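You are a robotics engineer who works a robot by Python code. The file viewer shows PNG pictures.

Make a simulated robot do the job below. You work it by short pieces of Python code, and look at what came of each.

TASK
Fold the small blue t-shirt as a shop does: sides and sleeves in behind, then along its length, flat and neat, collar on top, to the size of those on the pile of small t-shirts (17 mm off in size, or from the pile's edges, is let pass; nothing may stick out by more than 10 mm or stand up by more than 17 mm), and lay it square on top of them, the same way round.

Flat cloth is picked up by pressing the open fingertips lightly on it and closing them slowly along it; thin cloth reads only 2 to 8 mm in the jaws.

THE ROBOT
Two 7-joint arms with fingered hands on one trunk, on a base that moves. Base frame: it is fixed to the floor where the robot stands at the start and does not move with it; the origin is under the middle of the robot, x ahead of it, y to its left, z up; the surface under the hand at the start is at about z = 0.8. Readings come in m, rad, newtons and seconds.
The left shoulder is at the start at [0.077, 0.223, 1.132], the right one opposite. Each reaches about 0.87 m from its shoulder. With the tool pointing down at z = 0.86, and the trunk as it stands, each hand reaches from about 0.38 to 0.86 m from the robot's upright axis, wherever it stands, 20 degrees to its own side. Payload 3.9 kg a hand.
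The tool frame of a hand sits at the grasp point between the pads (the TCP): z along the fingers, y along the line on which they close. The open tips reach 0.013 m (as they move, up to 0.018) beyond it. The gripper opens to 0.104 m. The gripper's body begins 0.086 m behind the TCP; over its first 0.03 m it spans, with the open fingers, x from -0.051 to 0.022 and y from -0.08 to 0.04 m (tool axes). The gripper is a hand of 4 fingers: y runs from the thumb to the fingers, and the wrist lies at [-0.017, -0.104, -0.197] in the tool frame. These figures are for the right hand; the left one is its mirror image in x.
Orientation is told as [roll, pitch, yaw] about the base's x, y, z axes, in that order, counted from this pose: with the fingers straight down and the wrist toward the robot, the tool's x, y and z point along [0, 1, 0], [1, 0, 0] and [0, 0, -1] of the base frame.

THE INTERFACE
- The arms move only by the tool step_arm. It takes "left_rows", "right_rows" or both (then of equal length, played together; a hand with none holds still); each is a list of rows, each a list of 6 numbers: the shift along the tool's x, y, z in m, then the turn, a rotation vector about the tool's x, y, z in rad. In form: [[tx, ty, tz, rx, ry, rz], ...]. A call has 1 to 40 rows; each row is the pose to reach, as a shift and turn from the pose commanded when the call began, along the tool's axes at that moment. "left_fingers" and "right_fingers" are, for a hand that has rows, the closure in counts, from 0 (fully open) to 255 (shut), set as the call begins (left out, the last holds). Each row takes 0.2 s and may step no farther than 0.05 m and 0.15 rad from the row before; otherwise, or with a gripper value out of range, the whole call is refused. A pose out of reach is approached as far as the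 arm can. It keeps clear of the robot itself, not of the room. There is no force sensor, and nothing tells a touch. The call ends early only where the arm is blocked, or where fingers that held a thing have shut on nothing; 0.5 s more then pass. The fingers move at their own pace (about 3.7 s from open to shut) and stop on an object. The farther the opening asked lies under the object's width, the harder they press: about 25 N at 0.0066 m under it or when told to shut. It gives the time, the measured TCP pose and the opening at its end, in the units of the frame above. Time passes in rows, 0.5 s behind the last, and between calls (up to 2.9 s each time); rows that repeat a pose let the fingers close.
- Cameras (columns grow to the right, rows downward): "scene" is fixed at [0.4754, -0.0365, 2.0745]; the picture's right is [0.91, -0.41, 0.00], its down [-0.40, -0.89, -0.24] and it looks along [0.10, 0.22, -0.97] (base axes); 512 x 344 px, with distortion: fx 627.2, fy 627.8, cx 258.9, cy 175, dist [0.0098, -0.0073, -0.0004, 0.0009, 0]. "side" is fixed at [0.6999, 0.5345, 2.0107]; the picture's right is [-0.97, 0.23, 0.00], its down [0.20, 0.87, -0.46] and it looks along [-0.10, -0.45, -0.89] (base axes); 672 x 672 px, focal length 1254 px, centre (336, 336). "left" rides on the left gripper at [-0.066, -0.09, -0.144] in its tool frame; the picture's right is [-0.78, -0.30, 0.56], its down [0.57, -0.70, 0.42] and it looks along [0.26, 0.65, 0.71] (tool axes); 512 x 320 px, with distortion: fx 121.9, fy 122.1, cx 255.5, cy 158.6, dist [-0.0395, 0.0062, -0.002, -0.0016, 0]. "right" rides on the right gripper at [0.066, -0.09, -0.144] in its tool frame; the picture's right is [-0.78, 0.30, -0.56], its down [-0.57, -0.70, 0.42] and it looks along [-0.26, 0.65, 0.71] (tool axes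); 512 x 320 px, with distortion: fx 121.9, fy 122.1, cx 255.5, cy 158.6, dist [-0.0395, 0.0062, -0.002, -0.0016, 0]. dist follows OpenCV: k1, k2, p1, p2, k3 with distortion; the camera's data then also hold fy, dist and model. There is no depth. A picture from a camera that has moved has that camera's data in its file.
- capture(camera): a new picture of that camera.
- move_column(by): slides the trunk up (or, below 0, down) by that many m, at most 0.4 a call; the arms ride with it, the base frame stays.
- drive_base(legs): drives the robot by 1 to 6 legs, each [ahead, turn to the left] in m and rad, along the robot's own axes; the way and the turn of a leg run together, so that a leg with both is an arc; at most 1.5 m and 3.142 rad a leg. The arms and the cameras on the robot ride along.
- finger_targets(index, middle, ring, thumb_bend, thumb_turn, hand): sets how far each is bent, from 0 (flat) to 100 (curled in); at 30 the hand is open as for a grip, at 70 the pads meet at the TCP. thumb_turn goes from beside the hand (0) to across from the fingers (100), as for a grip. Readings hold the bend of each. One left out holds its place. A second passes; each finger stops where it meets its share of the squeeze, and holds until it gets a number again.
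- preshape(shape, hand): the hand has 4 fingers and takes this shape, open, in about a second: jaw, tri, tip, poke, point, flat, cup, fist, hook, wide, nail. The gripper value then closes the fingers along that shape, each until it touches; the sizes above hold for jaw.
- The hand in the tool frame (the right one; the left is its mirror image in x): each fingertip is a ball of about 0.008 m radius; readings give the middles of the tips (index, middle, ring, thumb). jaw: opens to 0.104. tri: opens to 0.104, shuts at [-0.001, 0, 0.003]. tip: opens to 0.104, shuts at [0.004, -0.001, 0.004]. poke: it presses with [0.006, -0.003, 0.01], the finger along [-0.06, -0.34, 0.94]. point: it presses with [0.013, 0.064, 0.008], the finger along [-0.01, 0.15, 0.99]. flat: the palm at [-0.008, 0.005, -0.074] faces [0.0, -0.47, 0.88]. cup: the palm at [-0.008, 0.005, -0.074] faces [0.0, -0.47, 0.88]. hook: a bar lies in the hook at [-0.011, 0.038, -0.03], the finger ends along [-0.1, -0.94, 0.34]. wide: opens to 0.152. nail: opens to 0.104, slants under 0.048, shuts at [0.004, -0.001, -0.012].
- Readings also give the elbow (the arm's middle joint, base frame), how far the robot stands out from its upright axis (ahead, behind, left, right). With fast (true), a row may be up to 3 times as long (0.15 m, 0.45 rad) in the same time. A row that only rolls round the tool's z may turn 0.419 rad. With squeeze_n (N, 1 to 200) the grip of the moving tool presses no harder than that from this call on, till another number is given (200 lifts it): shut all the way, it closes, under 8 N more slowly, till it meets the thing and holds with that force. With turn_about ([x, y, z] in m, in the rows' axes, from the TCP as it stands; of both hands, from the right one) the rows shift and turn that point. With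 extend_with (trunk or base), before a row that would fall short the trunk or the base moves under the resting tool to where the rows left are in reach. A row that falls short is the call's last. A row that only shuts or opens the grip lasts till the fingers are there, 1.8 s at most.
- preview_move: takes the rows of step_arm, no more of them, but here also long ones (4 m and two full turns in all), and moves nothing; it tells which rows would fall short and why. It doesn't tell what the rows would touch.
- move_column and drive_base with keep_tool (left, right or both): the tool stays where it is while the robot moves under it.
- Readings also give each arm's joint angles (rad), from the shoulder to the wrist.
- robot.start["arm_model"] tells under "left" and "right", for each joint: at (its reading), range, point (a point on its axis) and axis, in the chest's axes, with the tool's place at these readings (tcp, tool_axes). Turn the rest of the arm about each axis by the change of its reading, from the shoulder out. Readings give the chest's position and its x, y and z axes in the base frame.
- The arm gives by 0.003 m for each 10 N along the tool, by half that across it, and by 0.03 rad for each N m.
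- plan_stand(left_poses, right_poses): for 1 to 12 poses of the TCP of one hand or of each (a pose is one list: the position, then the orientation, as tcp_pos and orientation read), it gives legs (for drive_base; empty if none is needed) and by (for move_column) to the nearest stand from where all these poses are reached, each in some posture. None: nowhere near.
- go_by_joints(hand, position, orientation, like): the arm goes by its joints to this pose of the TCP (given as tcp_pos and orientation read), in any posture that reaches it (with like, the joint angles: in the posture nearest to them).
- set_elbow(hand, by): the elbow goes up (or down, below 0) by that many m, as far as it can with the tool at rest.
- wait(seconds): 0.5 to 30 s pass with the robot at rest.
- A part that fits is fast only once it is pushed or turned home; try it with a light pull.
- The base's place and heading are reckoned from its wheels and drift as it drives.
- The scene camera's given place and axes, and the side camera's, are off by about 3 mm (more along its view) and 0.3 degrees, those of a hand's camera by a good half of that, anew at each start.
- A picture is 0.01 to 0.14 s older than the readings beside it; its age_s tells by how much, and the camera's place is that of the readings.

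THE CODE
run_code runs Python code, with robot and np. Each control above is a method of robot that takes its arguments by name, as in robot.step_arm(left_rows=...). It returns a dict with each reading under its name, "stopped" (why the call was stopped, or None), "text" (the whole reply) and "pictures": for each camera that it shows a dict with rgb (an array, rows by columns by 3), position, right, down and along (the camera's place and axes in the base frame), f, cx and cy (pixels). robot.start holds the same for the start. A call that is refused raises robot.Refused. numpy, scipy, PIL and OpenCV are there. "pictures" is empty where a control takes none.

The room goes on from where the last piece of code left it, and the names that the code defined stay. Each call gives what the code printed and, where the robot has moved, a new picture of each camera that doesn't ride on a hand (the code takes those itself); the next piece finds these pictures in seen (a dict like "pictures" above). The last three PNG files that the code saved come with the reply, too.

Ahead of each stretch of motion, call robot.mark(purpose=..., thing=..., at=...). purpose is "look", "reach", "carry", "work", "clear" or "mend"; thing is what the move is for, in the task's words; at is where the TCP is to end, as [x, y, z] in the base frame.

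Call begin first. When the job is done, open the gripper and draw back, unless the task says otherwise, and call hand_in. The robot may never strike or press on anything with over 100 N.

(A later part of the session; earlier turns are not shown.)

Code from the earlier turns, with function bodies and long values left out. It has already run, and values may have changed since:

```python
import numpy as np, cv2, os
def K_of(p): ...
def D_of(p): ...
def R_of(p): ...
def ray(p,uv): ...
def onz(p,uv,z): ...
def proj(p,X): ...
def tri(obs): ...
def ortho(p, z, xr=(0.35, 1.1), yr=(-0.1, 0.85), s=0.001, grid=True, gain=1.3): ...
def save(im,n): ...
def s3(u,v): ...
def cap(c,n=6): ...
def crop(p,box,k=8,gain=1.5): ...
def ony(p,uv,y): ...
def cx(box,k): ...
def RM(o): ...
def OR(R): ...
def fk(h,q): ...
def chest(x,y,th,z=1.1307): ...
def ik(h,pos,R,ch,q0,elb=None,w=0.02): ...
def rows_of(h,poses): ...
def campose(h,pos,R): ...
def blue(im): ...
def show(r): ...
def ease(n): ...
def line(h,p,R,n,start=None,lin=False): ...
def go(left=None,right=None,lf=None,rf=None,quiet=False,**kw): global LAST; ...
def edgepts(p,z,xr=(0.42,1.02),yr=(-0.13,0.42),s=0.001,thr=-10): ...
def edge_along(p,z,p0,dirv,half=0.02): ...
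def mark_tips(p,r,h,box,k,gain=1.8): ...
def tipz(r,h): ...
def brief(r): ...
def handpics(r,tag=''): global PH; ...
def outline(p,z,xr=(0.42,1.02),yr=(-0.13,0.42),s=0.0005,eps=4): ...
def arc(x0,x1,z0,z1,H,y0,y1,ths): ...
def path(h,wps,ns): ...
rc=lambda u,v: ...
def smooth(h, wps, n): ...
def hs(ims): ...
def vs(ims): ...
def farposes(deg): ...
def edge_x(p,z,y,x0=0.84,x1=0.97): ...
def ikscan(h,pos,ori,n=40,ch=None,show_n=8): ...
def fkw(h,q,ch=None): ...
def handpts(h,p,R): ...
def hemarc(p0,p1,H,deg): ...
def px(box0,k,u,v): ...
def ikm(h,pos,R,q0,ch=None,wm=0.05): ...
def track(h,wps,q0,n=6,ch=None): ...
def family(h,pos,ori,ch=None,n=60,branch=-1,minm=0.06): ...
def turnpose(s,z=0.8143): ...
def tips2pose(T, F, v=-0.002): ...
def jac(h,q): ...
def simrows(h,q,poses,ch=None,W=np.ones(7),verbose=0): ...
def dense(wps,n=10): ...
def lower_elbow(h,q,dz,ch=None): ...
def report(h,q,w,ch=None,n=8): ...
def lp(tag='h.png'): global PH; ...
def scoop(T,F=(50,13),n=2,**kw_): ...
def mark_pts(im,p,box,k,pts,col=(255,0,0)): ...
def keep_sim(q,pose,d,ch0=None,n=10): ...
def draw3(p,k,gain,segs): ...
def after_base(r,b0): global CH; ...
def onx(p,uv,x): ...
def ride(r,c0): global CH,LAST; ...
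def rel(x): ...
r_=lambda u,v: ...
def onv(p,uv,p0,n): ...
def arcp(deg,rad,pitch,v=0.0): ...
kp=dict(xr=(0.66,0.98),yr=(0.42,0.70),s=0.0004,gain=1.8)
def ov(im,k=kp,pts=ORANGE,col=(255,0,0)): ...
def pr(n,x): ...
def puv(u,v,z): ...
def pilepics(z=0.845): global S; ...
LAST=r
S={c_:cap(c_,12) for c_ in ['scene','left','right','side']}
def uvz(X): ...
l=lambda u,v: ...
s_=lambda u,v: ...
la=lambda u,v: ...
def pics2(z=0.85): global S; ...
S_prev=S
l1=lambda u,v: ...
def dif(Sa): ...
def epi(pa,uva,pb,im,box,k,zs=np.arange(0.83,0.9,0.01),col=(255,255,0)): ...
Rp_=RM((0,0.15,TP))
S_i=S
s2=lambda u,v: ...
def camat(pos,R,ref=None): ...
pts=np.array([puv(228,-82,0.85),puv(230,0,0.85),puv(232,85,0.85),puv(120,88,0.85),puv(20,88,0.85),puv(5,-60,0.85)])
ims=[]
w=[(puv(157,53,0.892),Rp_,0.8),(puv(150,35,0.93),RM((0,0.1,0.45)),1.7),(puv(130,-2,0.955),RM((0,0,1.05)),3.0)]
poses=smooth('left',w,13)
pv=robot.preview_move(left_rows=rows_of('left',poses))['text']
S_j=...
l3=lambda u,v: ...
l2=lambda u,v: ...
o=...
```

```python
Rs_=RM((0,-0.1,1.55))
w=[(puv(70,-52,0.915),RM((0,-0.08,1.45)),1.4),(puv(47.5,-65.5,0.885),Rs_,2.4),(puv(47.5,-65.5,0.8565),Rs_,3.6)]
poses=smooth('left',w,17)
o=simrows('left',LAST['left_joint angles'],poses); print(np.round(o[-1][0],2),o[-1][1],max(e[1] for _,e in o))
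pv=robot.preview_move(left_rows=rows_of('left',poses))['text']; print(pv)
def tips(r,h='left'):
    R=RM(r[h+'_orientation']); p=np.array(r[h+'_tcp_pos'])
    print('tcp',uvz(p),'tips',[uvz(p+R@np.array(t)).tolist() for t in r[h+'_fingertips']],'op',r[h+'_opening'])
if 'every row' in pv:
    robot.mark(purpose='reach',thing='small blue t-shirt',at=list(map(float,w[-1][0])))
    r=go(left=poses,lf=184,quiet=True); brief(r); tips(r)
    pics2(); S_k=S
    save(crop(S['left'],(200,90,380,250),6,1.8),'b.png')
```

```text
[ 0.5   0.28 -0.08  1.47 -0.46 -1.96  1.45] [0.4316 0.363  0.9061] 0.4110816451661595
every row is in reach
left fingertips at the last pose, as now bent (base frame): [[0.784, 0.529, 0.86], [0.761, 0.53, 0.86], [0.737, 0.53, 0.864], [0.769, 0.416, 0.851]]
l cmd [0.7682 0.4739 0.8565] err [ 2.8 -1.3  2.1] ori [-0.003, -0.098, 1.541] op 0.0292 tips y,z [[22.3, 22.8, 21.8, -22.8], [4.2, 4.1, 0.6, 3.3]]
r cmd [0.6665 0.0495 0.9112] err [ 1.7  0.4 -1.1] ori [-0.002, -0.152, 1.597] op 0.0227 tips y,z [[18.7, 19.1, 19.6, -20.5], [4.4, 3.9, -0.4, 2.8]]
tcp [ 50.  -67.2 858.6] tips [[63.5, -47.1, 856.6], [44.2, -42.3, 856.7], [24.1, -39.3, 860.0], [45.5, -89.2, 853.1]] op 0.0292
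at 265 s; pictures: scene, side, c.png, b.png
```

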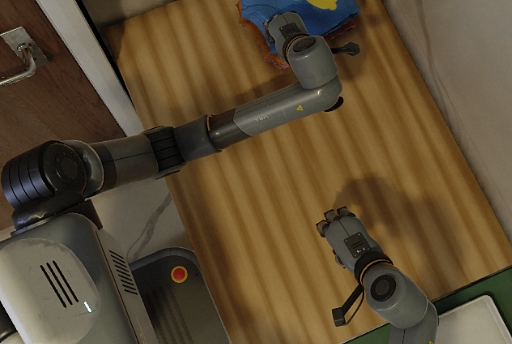

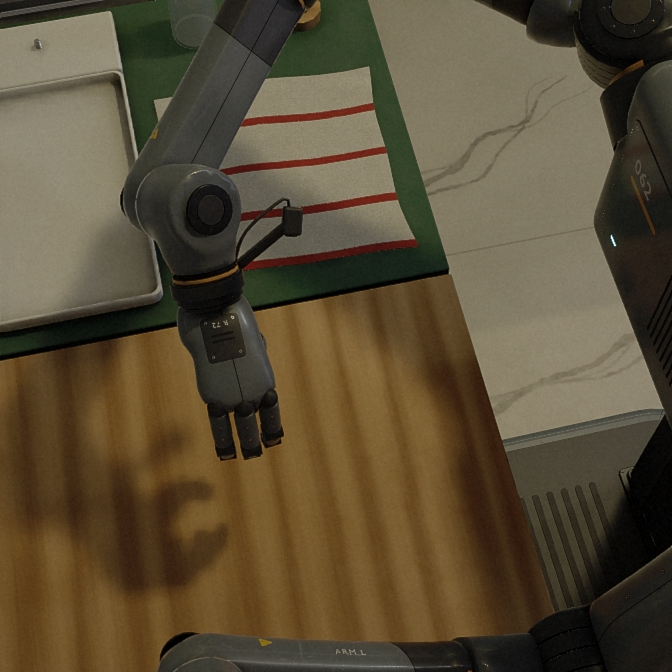

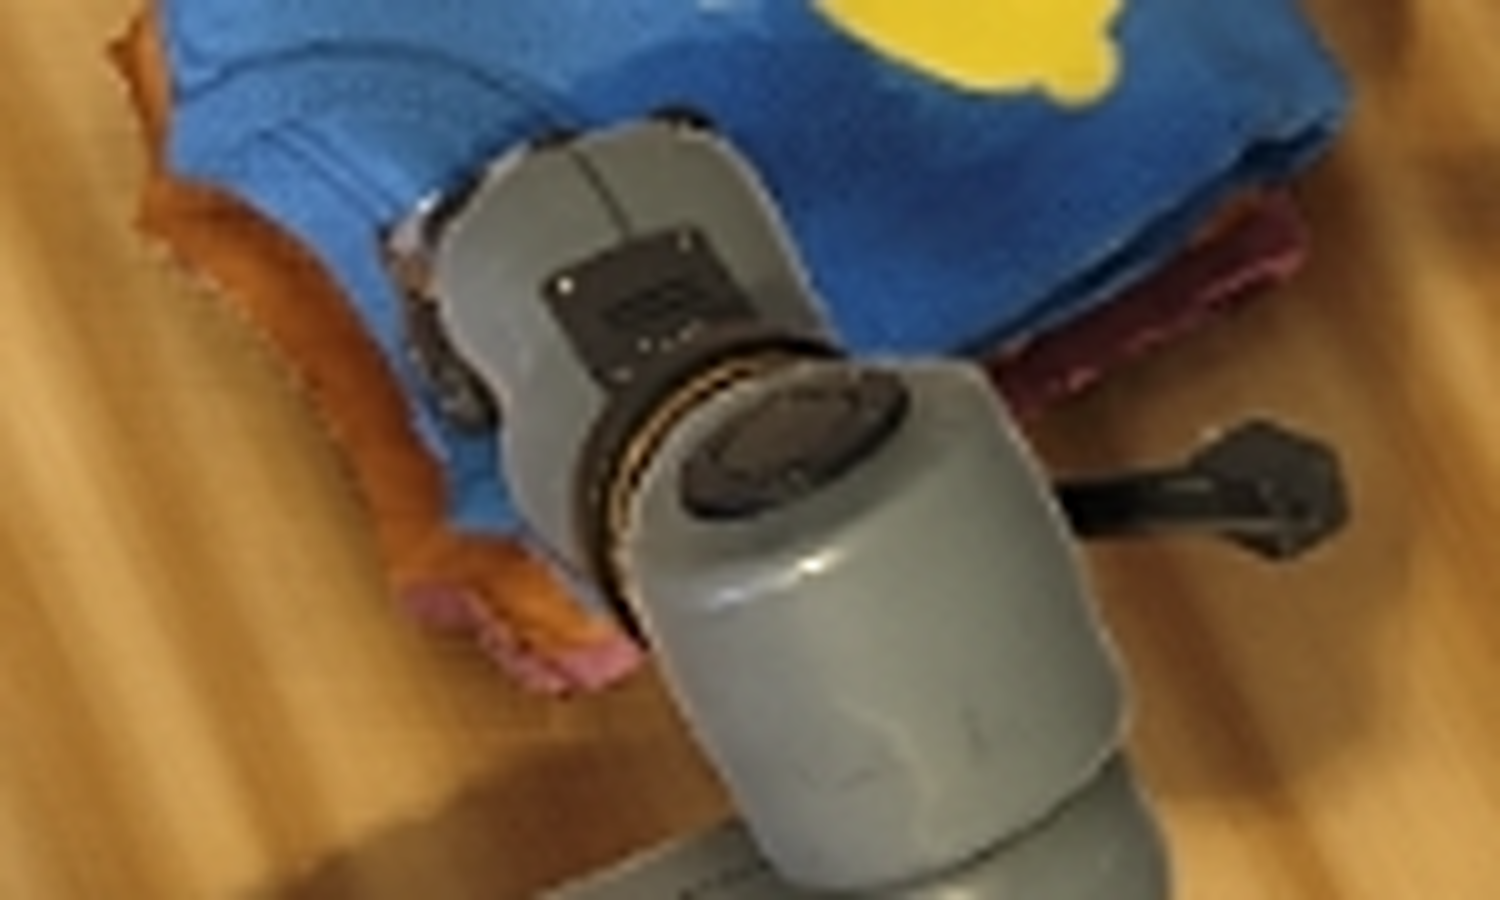

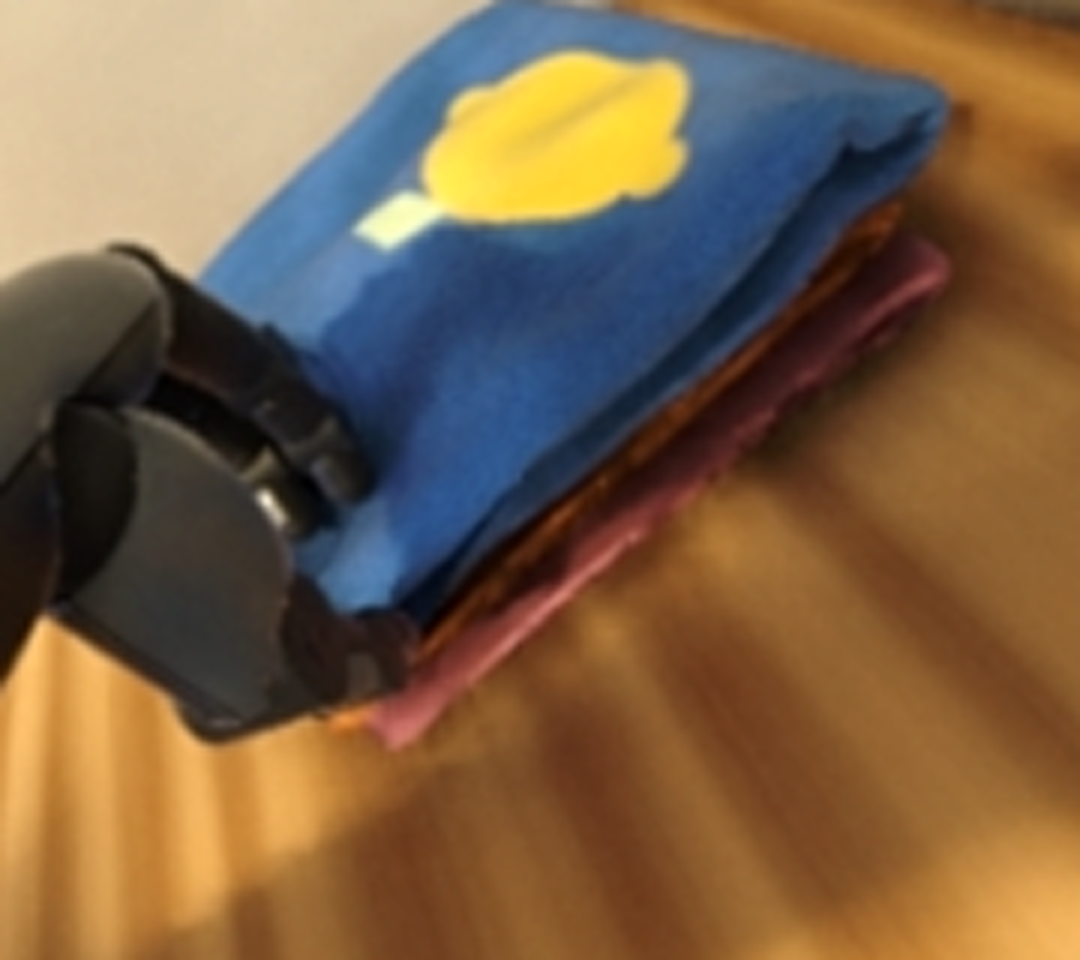

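```python
robot.mark(purpose='work',thing='small blue t-shirt',at=list(map(float,puv(46,-67,0.862))))
r=go(left=line('left',puv(47,-66.5,0.8558),Rs_,8,lin=True),lf=255,squeeze_n=6,quiet=True); brief(r); tips(r)
pics2(); S_l=S
save(crop(S['left'],(200,90,380,250),6,1.8),'b.png')
```

```text
l cmd [0.7679 0.4728 0.8558] err [ 2.7 -0.6  3.7] ori [-0.005, -0.101, 1.541] op 0.0 tips y,z [[3.6, 5.0, 0.6, -11.5], [5.9, 5.5, 0.9, 5.8]]
r cmd [0.6665 0.0495 0.9112] err [ 1.5  0.4 -1. ] ori [-0.002, -0.152, 1.597] op 0.0227 tips y,z [[18.7, 19.1, 19.6, -20.5], [4.4, 3.9, -0.4, 2.8]]
tcp [ 49.5 -67.6 859.5] tips [[57.3, -65.0, 854.0], [40.5, -59.9, 854.5], [21.6, -60.8, 858.5], [46.7, -78.1, 852.6]] op 0.0
at 268 s; pictures: scene, side, c.png, b.png
```

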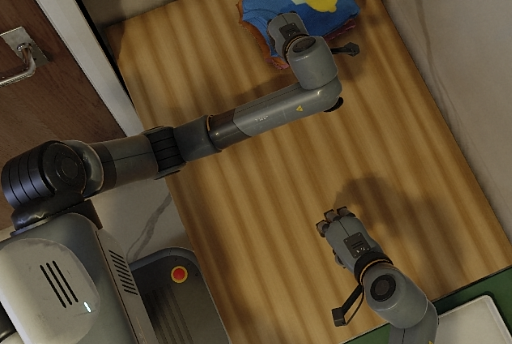

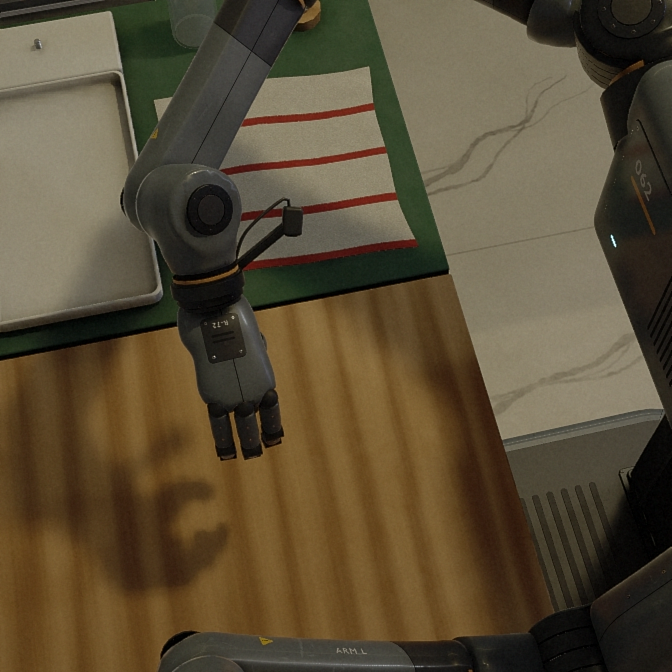

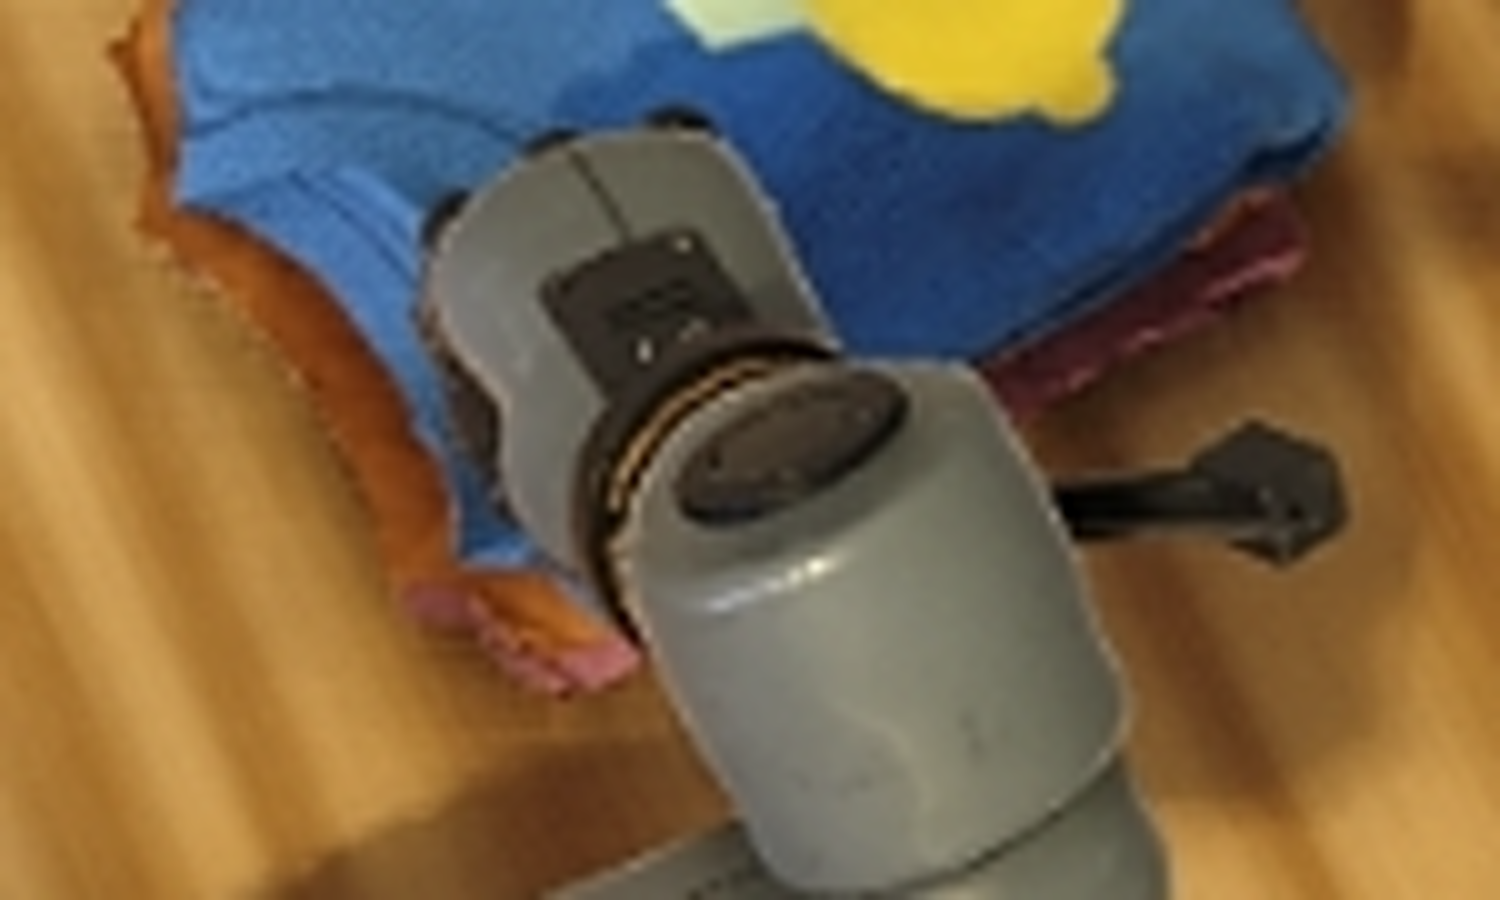

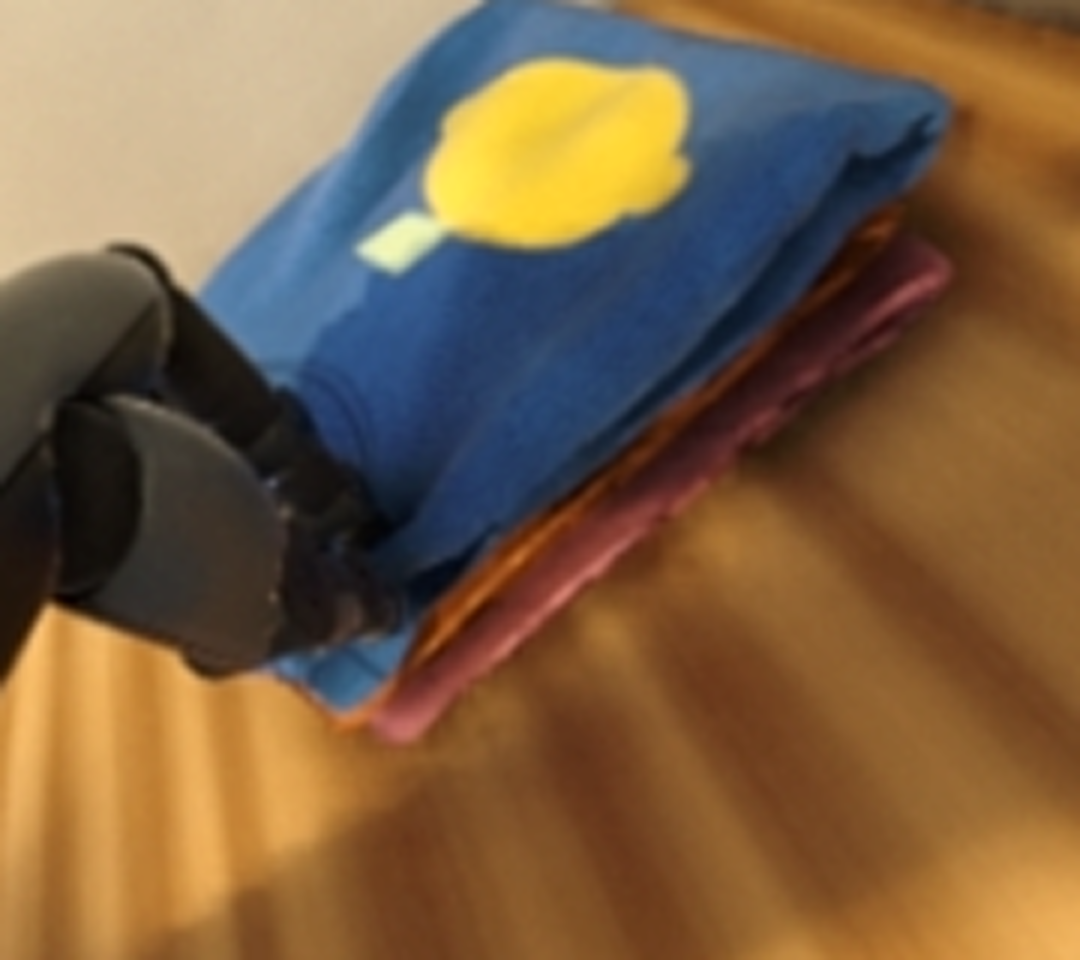

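```python
tg=puv(44,-69.5,0.8655)
robot.mark(purpose='work',thing='small blue t-shirt',at=list(map(float,tg)))
r=go(left=path('left',[(puv(47,-66.5,0.863),Rs_),(tg,Rs_)],[3,3]),quiet=True); brief(r); tips(r)
pics2(); S_m=S
save(crop(S['left'],(200,90,380,250),6,2.2),'b.png')
Rr_=cap('right',10); save(crop(Rr_,(255,95,335,150),16,2.0),'a.png')
```

```text
l cmd [0.7655 0.4693 0.8655] err [ 2.9 -1.2  1.2] ori [-0.003, -0.098, 1.541] op 0.0 tips y,z [[3.6, 5.0, 0.6, -11.5], [5.9, 5.5, 0.9, 5.8]]
r cmd [0.6665 0.0495 0.9112] err [ 1.8  0.3 -1.1] ori [-0.002, -0.152, 1.597] op 0.0227 tips y,z [[18.7, 19.1, 19.6, -20.5], [4.4, 3.9, -0.4, 2.8]]
tcp [ 46.6 -71.2 866.7] tips [[54.3, -68.6, 861.2], [37.5, -63.6, 861.7], [18.7, -64.4, 865.8], [43.8, -81.7, 859.8]] op 0.0
at 270 s; pictures: scene, side, c.png, b.png, a.png
```

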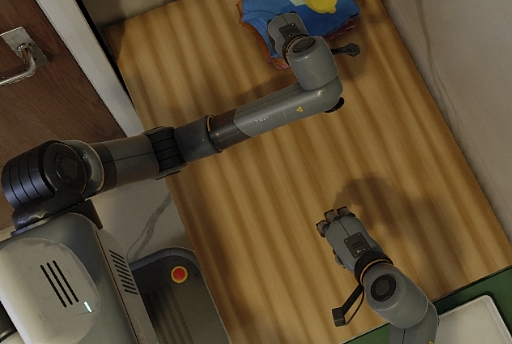

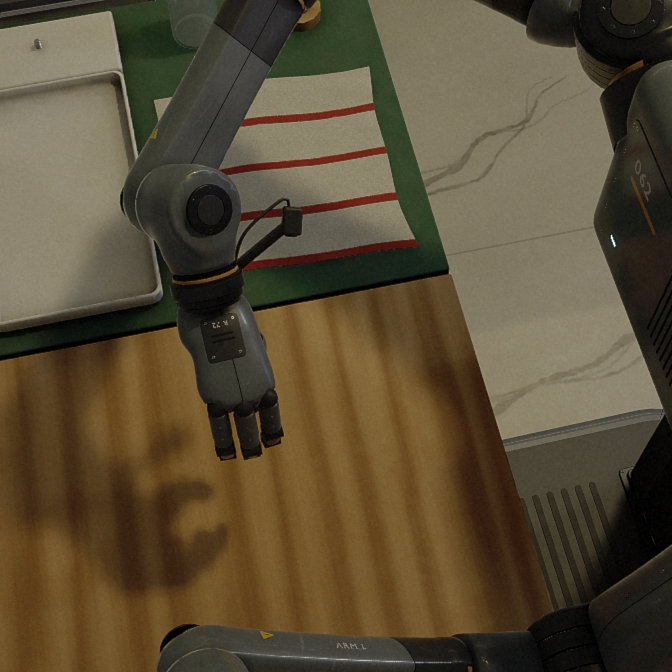

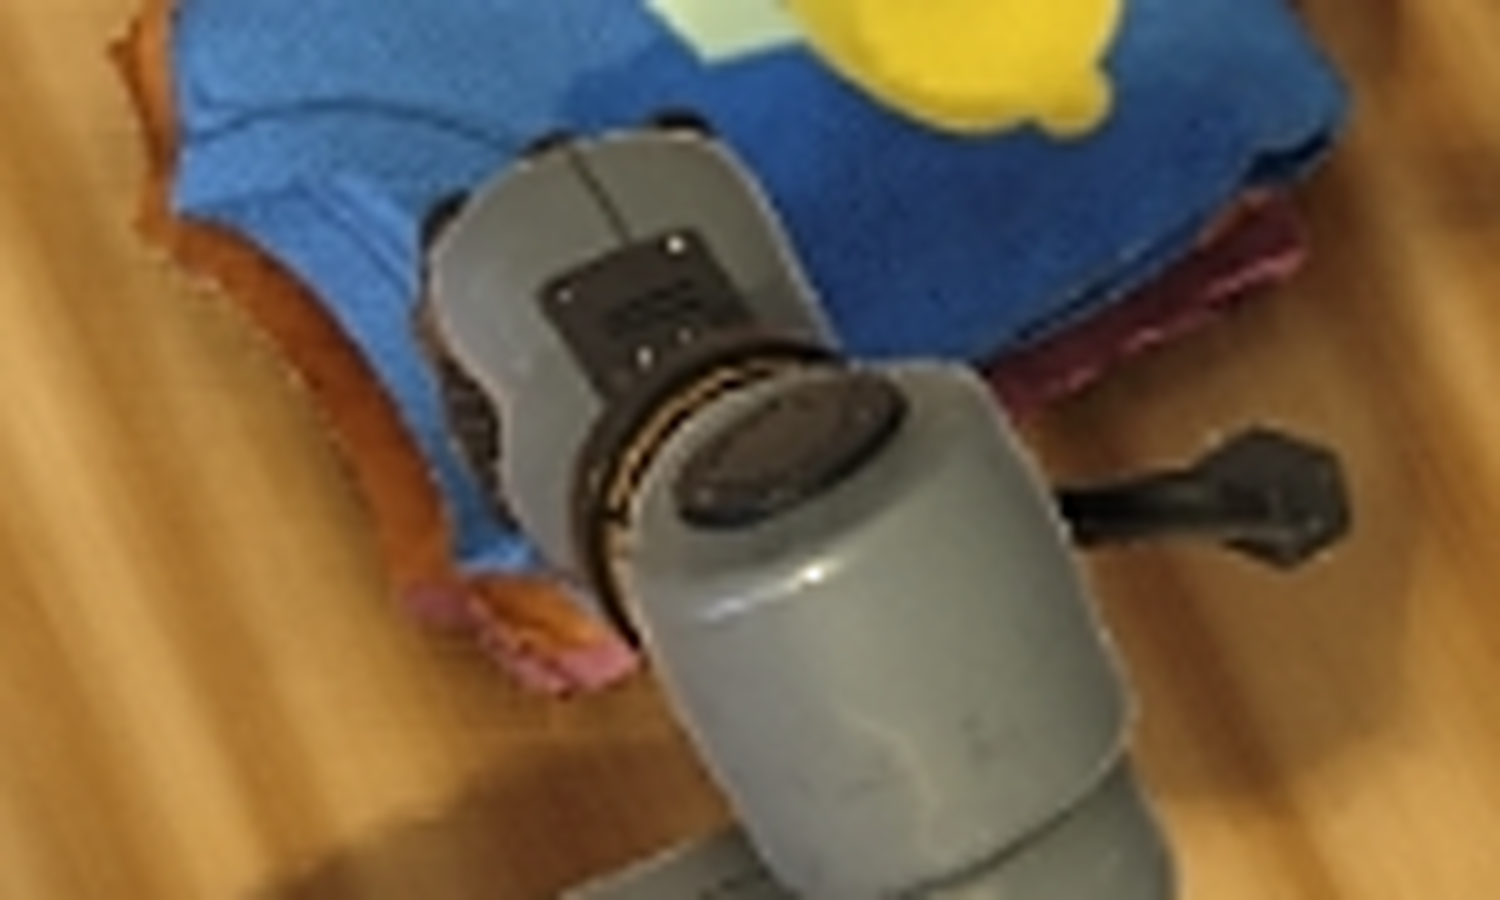

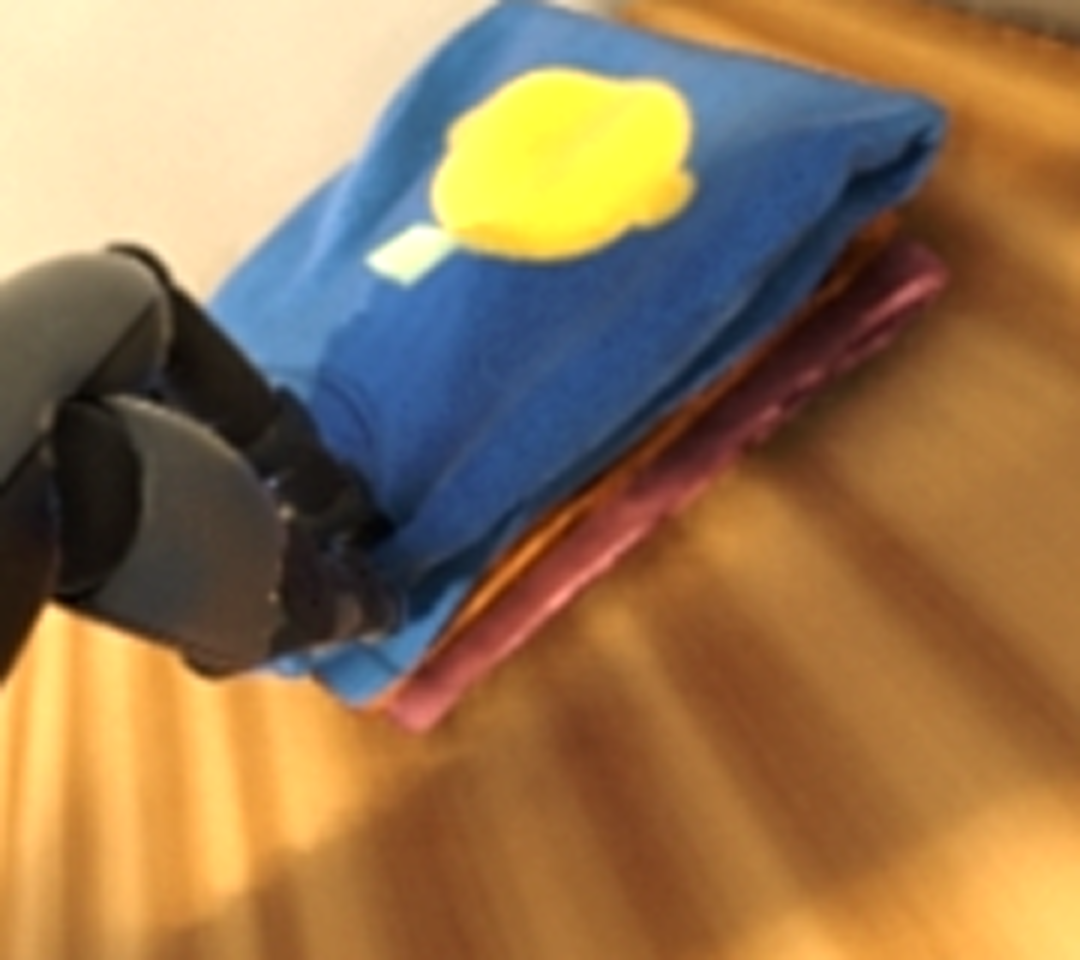

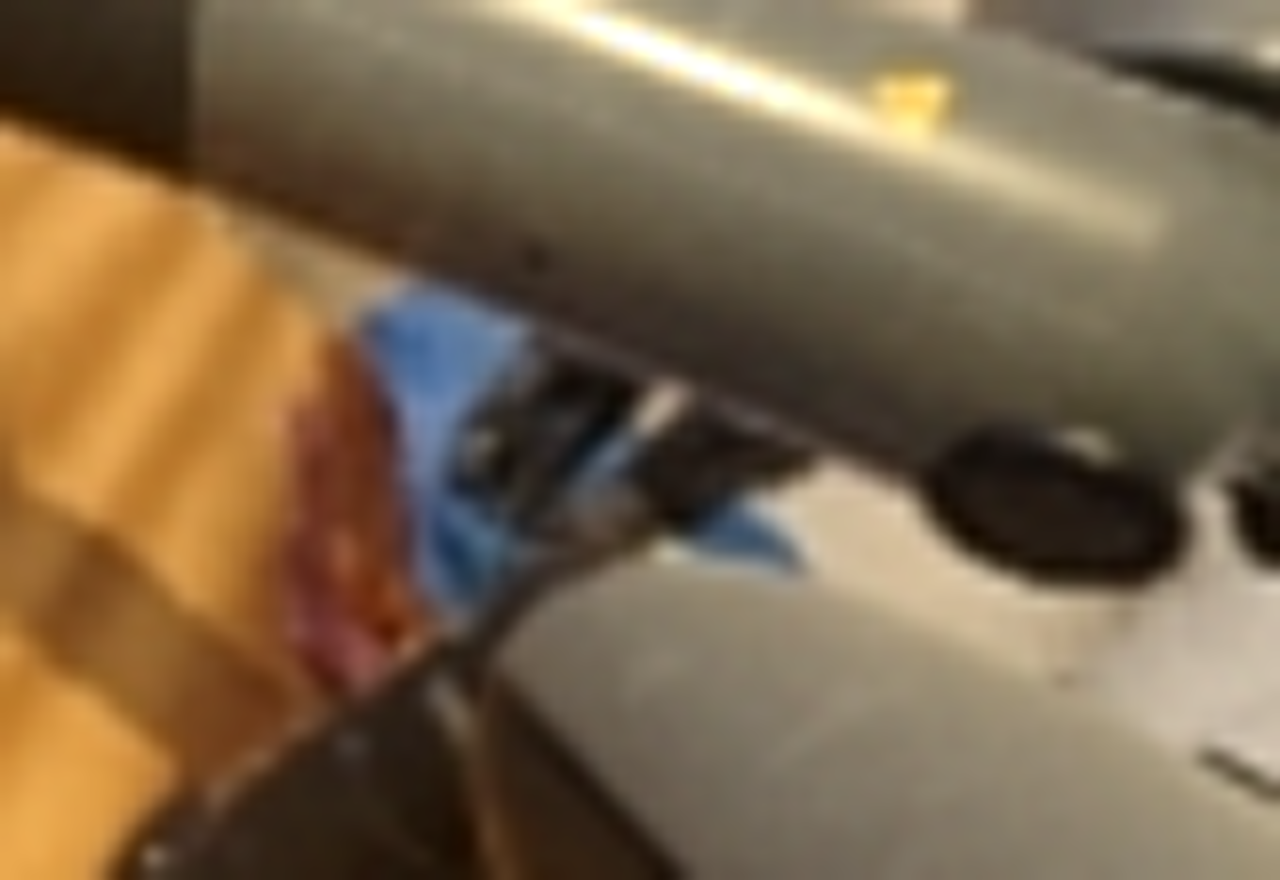

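```python
robot.mark(purpose='clear',thing='small blue t-shirt',at=list(map(float,puv(60,-40,0.95))))
r=robot.finger_targets(thumb_bend=55,hand='left'); LAST=r; tips(r); print(r['left_bend'])
pics2(); S_n=S
save(crop(S['left'],(200,90,380,250),6,2.2),'b.png')
```

```text
tcp [ 46.5 -71.1 866.6] tips [[52.4, -76.2, 863.8], [36.4, -69.2, 864.2], [18.1, -64.5, 866.3], [37.7, -95.2, 860.6]] op 0.0086
[72.0, 72.0, 72.0, 60.0, 100.0]
at 271 s; pictures: scene, side, c.png, b.png
```

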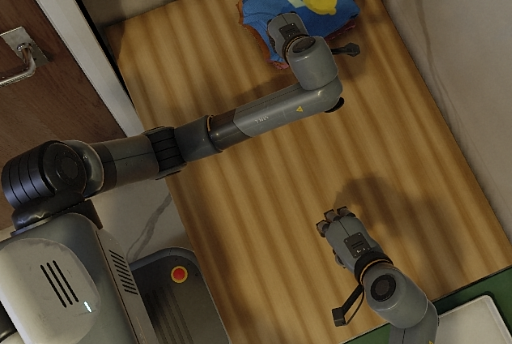

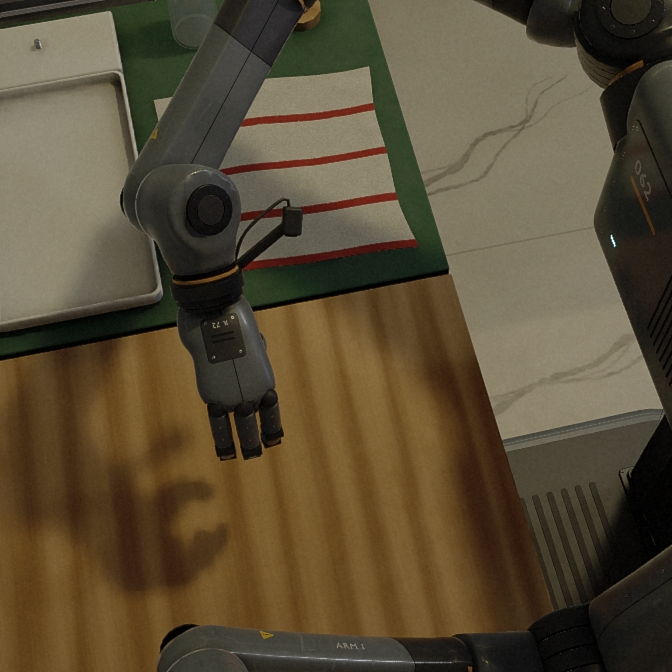

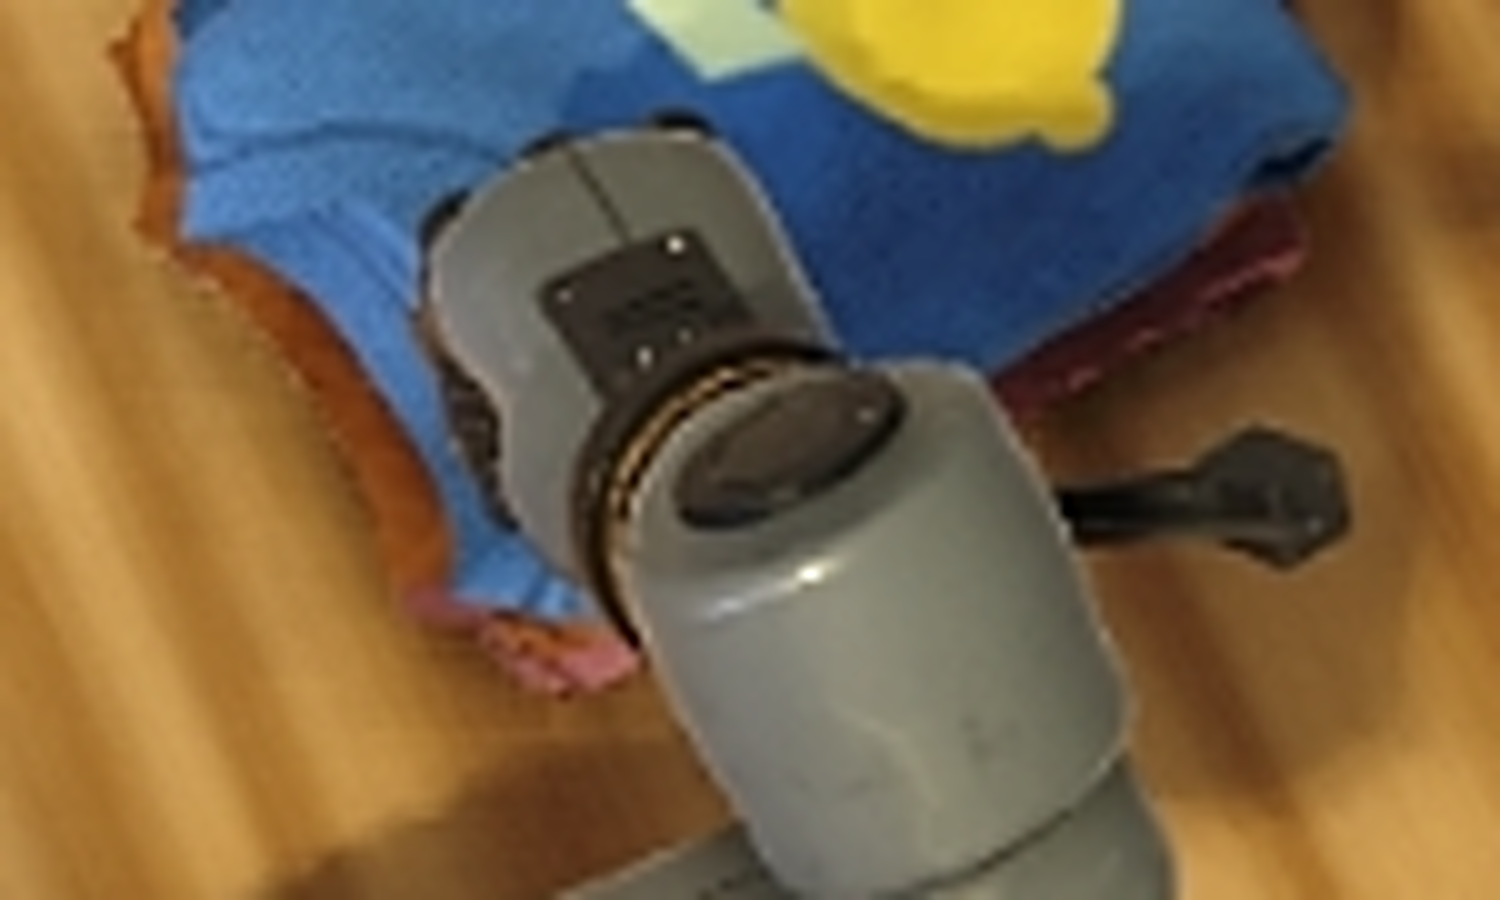

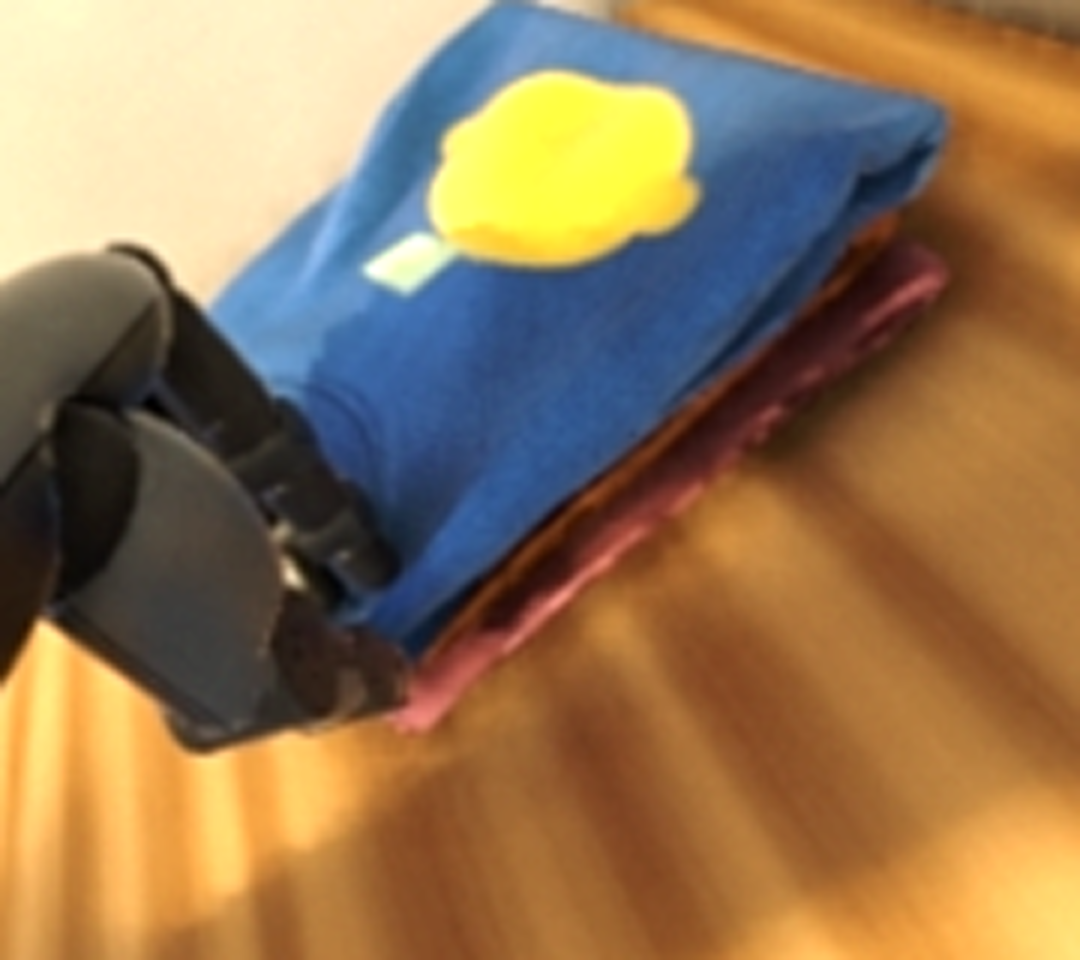

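```python
w=[(puv(44,-68,0.888),Rs_,0.8),(puv(60,-30,0.93),RM((0,-0.05,1.1)),1.8),(puv(95,45,0.96),RM((0,0.0,0.45)),3.2)]
poses=smooth('left',w,14)
o=simrows('left',LAST['left_joint angles'],poses); print(np.round(o[-1][0],2),o[-1][1],max(e[1] for _,e in o))
c=camat(w[-1][0],w[-1][1]); q=proj(c,pts); print(q, uvz(c['position']))
im=crop(S['left'],(130,60,430,320),3,1.6)
for a in q: cv2.circle(im,(int((a[0]-130)*3),int((a[1]-60)*3)),5,(255,0,0),-1)
save(im,'a.png')
print(robot.preview_move(left_rows=rows_of('left',poses))['text'])
```

```text
[ 0.54  0.58  0.31  1.59  0.26 -1.64  0.24] [0.4336 0.4496 0.9516] 0.44960483686397673
[[324.0134 125.8569]
 [290.5439 140.4165]
 [262.4821 152.6123]
 [266.6901 190.7159]
 [273.1999 239.8433]
 [367.9495 241.813 ]] [  24.5  -41.4 1104.2]
every row is in reach
left fingertips at the last pose, as now bent (base frame): [[0.796, 0.583, 0.96], [0.791, 0.599, 0.959], [0.786, 0.616, 0.962], [0.77, 0.582, 0.959]]
at 271 s; pictures: scene, side, a.png
```

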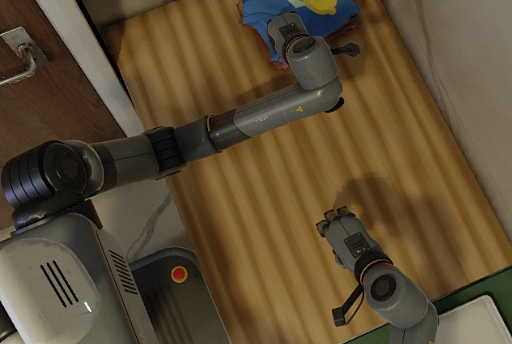

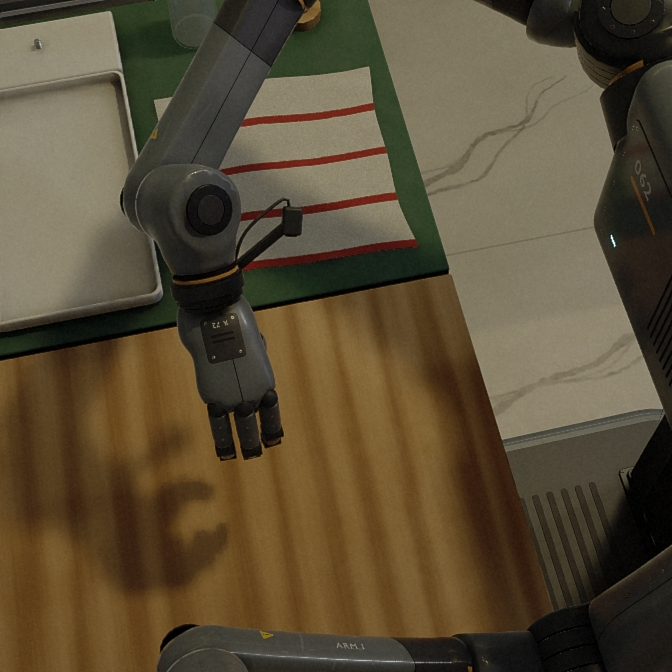

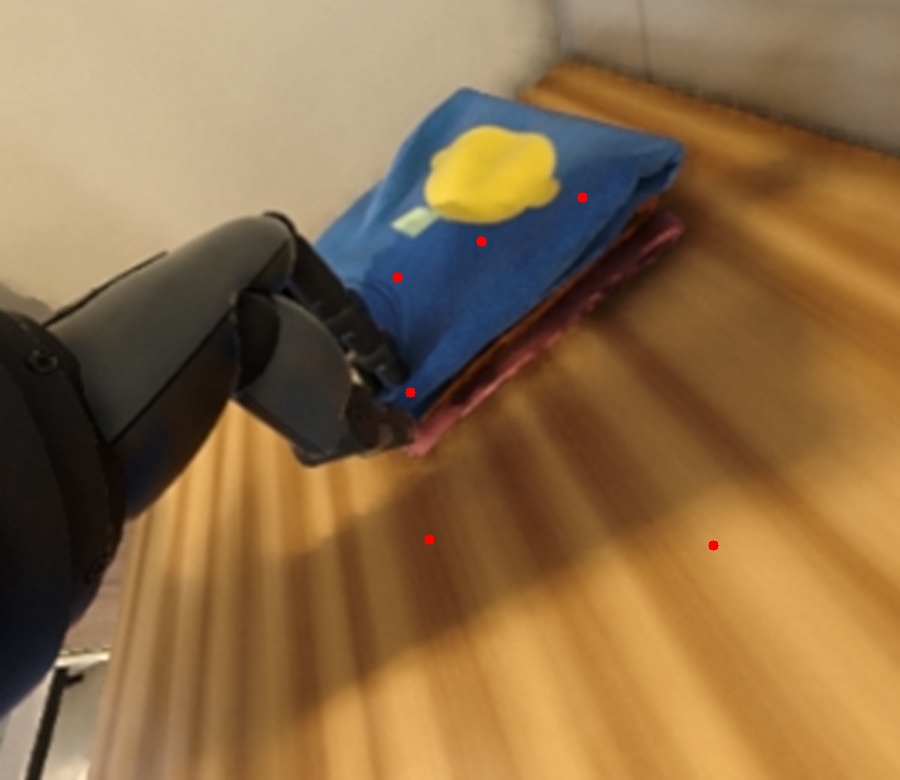

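```python
print([np.round(onz(S_j['left'],l3(*p),0.80),3).tolist() for p in [(455,175),(400,262),(200,580),(0,870)]])
w=[(puv(44,-68,0.888),Rs_,0.8),(puv(58,-20,0.925),RM((0,-0.05,1.05)),1.8),(puv(85,62,0.95),RM((0,0.0,0.2)),3.4)]
poses=smooth('left',w,16)
o=simrows('left',LAST['left_joint angles'],poses); print(np.round(o[-1][0],2),o[-1][1],max(e[1] for _,e in o), w[-1][0])
c=camat(w[-1][0],w[-1][1]); q=proj(c,pts); print(q, uvz(c['position']))
pv=robot.preview_move(left_rows=rows_of('left',poses))['text']; print(pv)
if 'every row' in pv and max(e[1] for _,e in o)<0.48:
    robot.mark(purpose='clear',thing='small blue t-shirt',at=list(map(float,w[-1][0])))
    r=go(left=poses,quiet=True); brief(r); print(r['left_elbow'])
    pics2(); S_o=S
    save(crop(S['left'],(220,80,420,280),5,1.8),'b.png')
    save(hs([ov(ortho(S['left'],0.85,**kp)),ov(ortho(S['scene'],0.85,**kp))]),'a.png')
```

```text
[[1.002, 0.692, 0.8], [0.933, 0.693, 0.8], [0.695, 0.695, 0.8], [0.475, 0.707, 0.8]]
[ 0.49  0.63  0.38  1.58  0.48 -1.61 -0.02] [0.4174 0.467  0.9528] 0.4669945201029596 [0.7816 0.6061 0.95  ]
[[307.4413 116.5812]
 [280.0708 135.9796]
 [255.195  153.6059]
 [267.862  187.6463]
 [286.9003 234.9866]
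 [379.6498 204.5407]] [  -4.6   -4.3 1094.2]
every row is in reach
left fingertips at the last pose, as now bent (base frame): [[0.782, 0.598, 0.95], [0.781, 0.615, 0.949], [0.78, 0.633, 0.952], [0.756, 0.604, 0.948]]
l cmd [0.7816 0.6061 0.95  ] err [ 2.7 -1.3  1.8] ori [-0.005, -0.009, 0.195] op 0.0133 tips y,z [[-4.0, -0.6, 0.3, -30.5], [2.4, 2.3, 0.2, 2.4]]
r cmd [0.6665 0.0495 0.9112] err [ 1.7  0.4 -1.2] ori [-0.002, -0.152, 1.597] op 0.0227 tips y,z [[18.7, 19.1, 19.6, -20.5], [4.4, 3.9, -0.4, 2.8]]
[0.4228, 0.462, 0.9512]
at 275 s; pictures: scene, side, c.png, b.png, a.png
```

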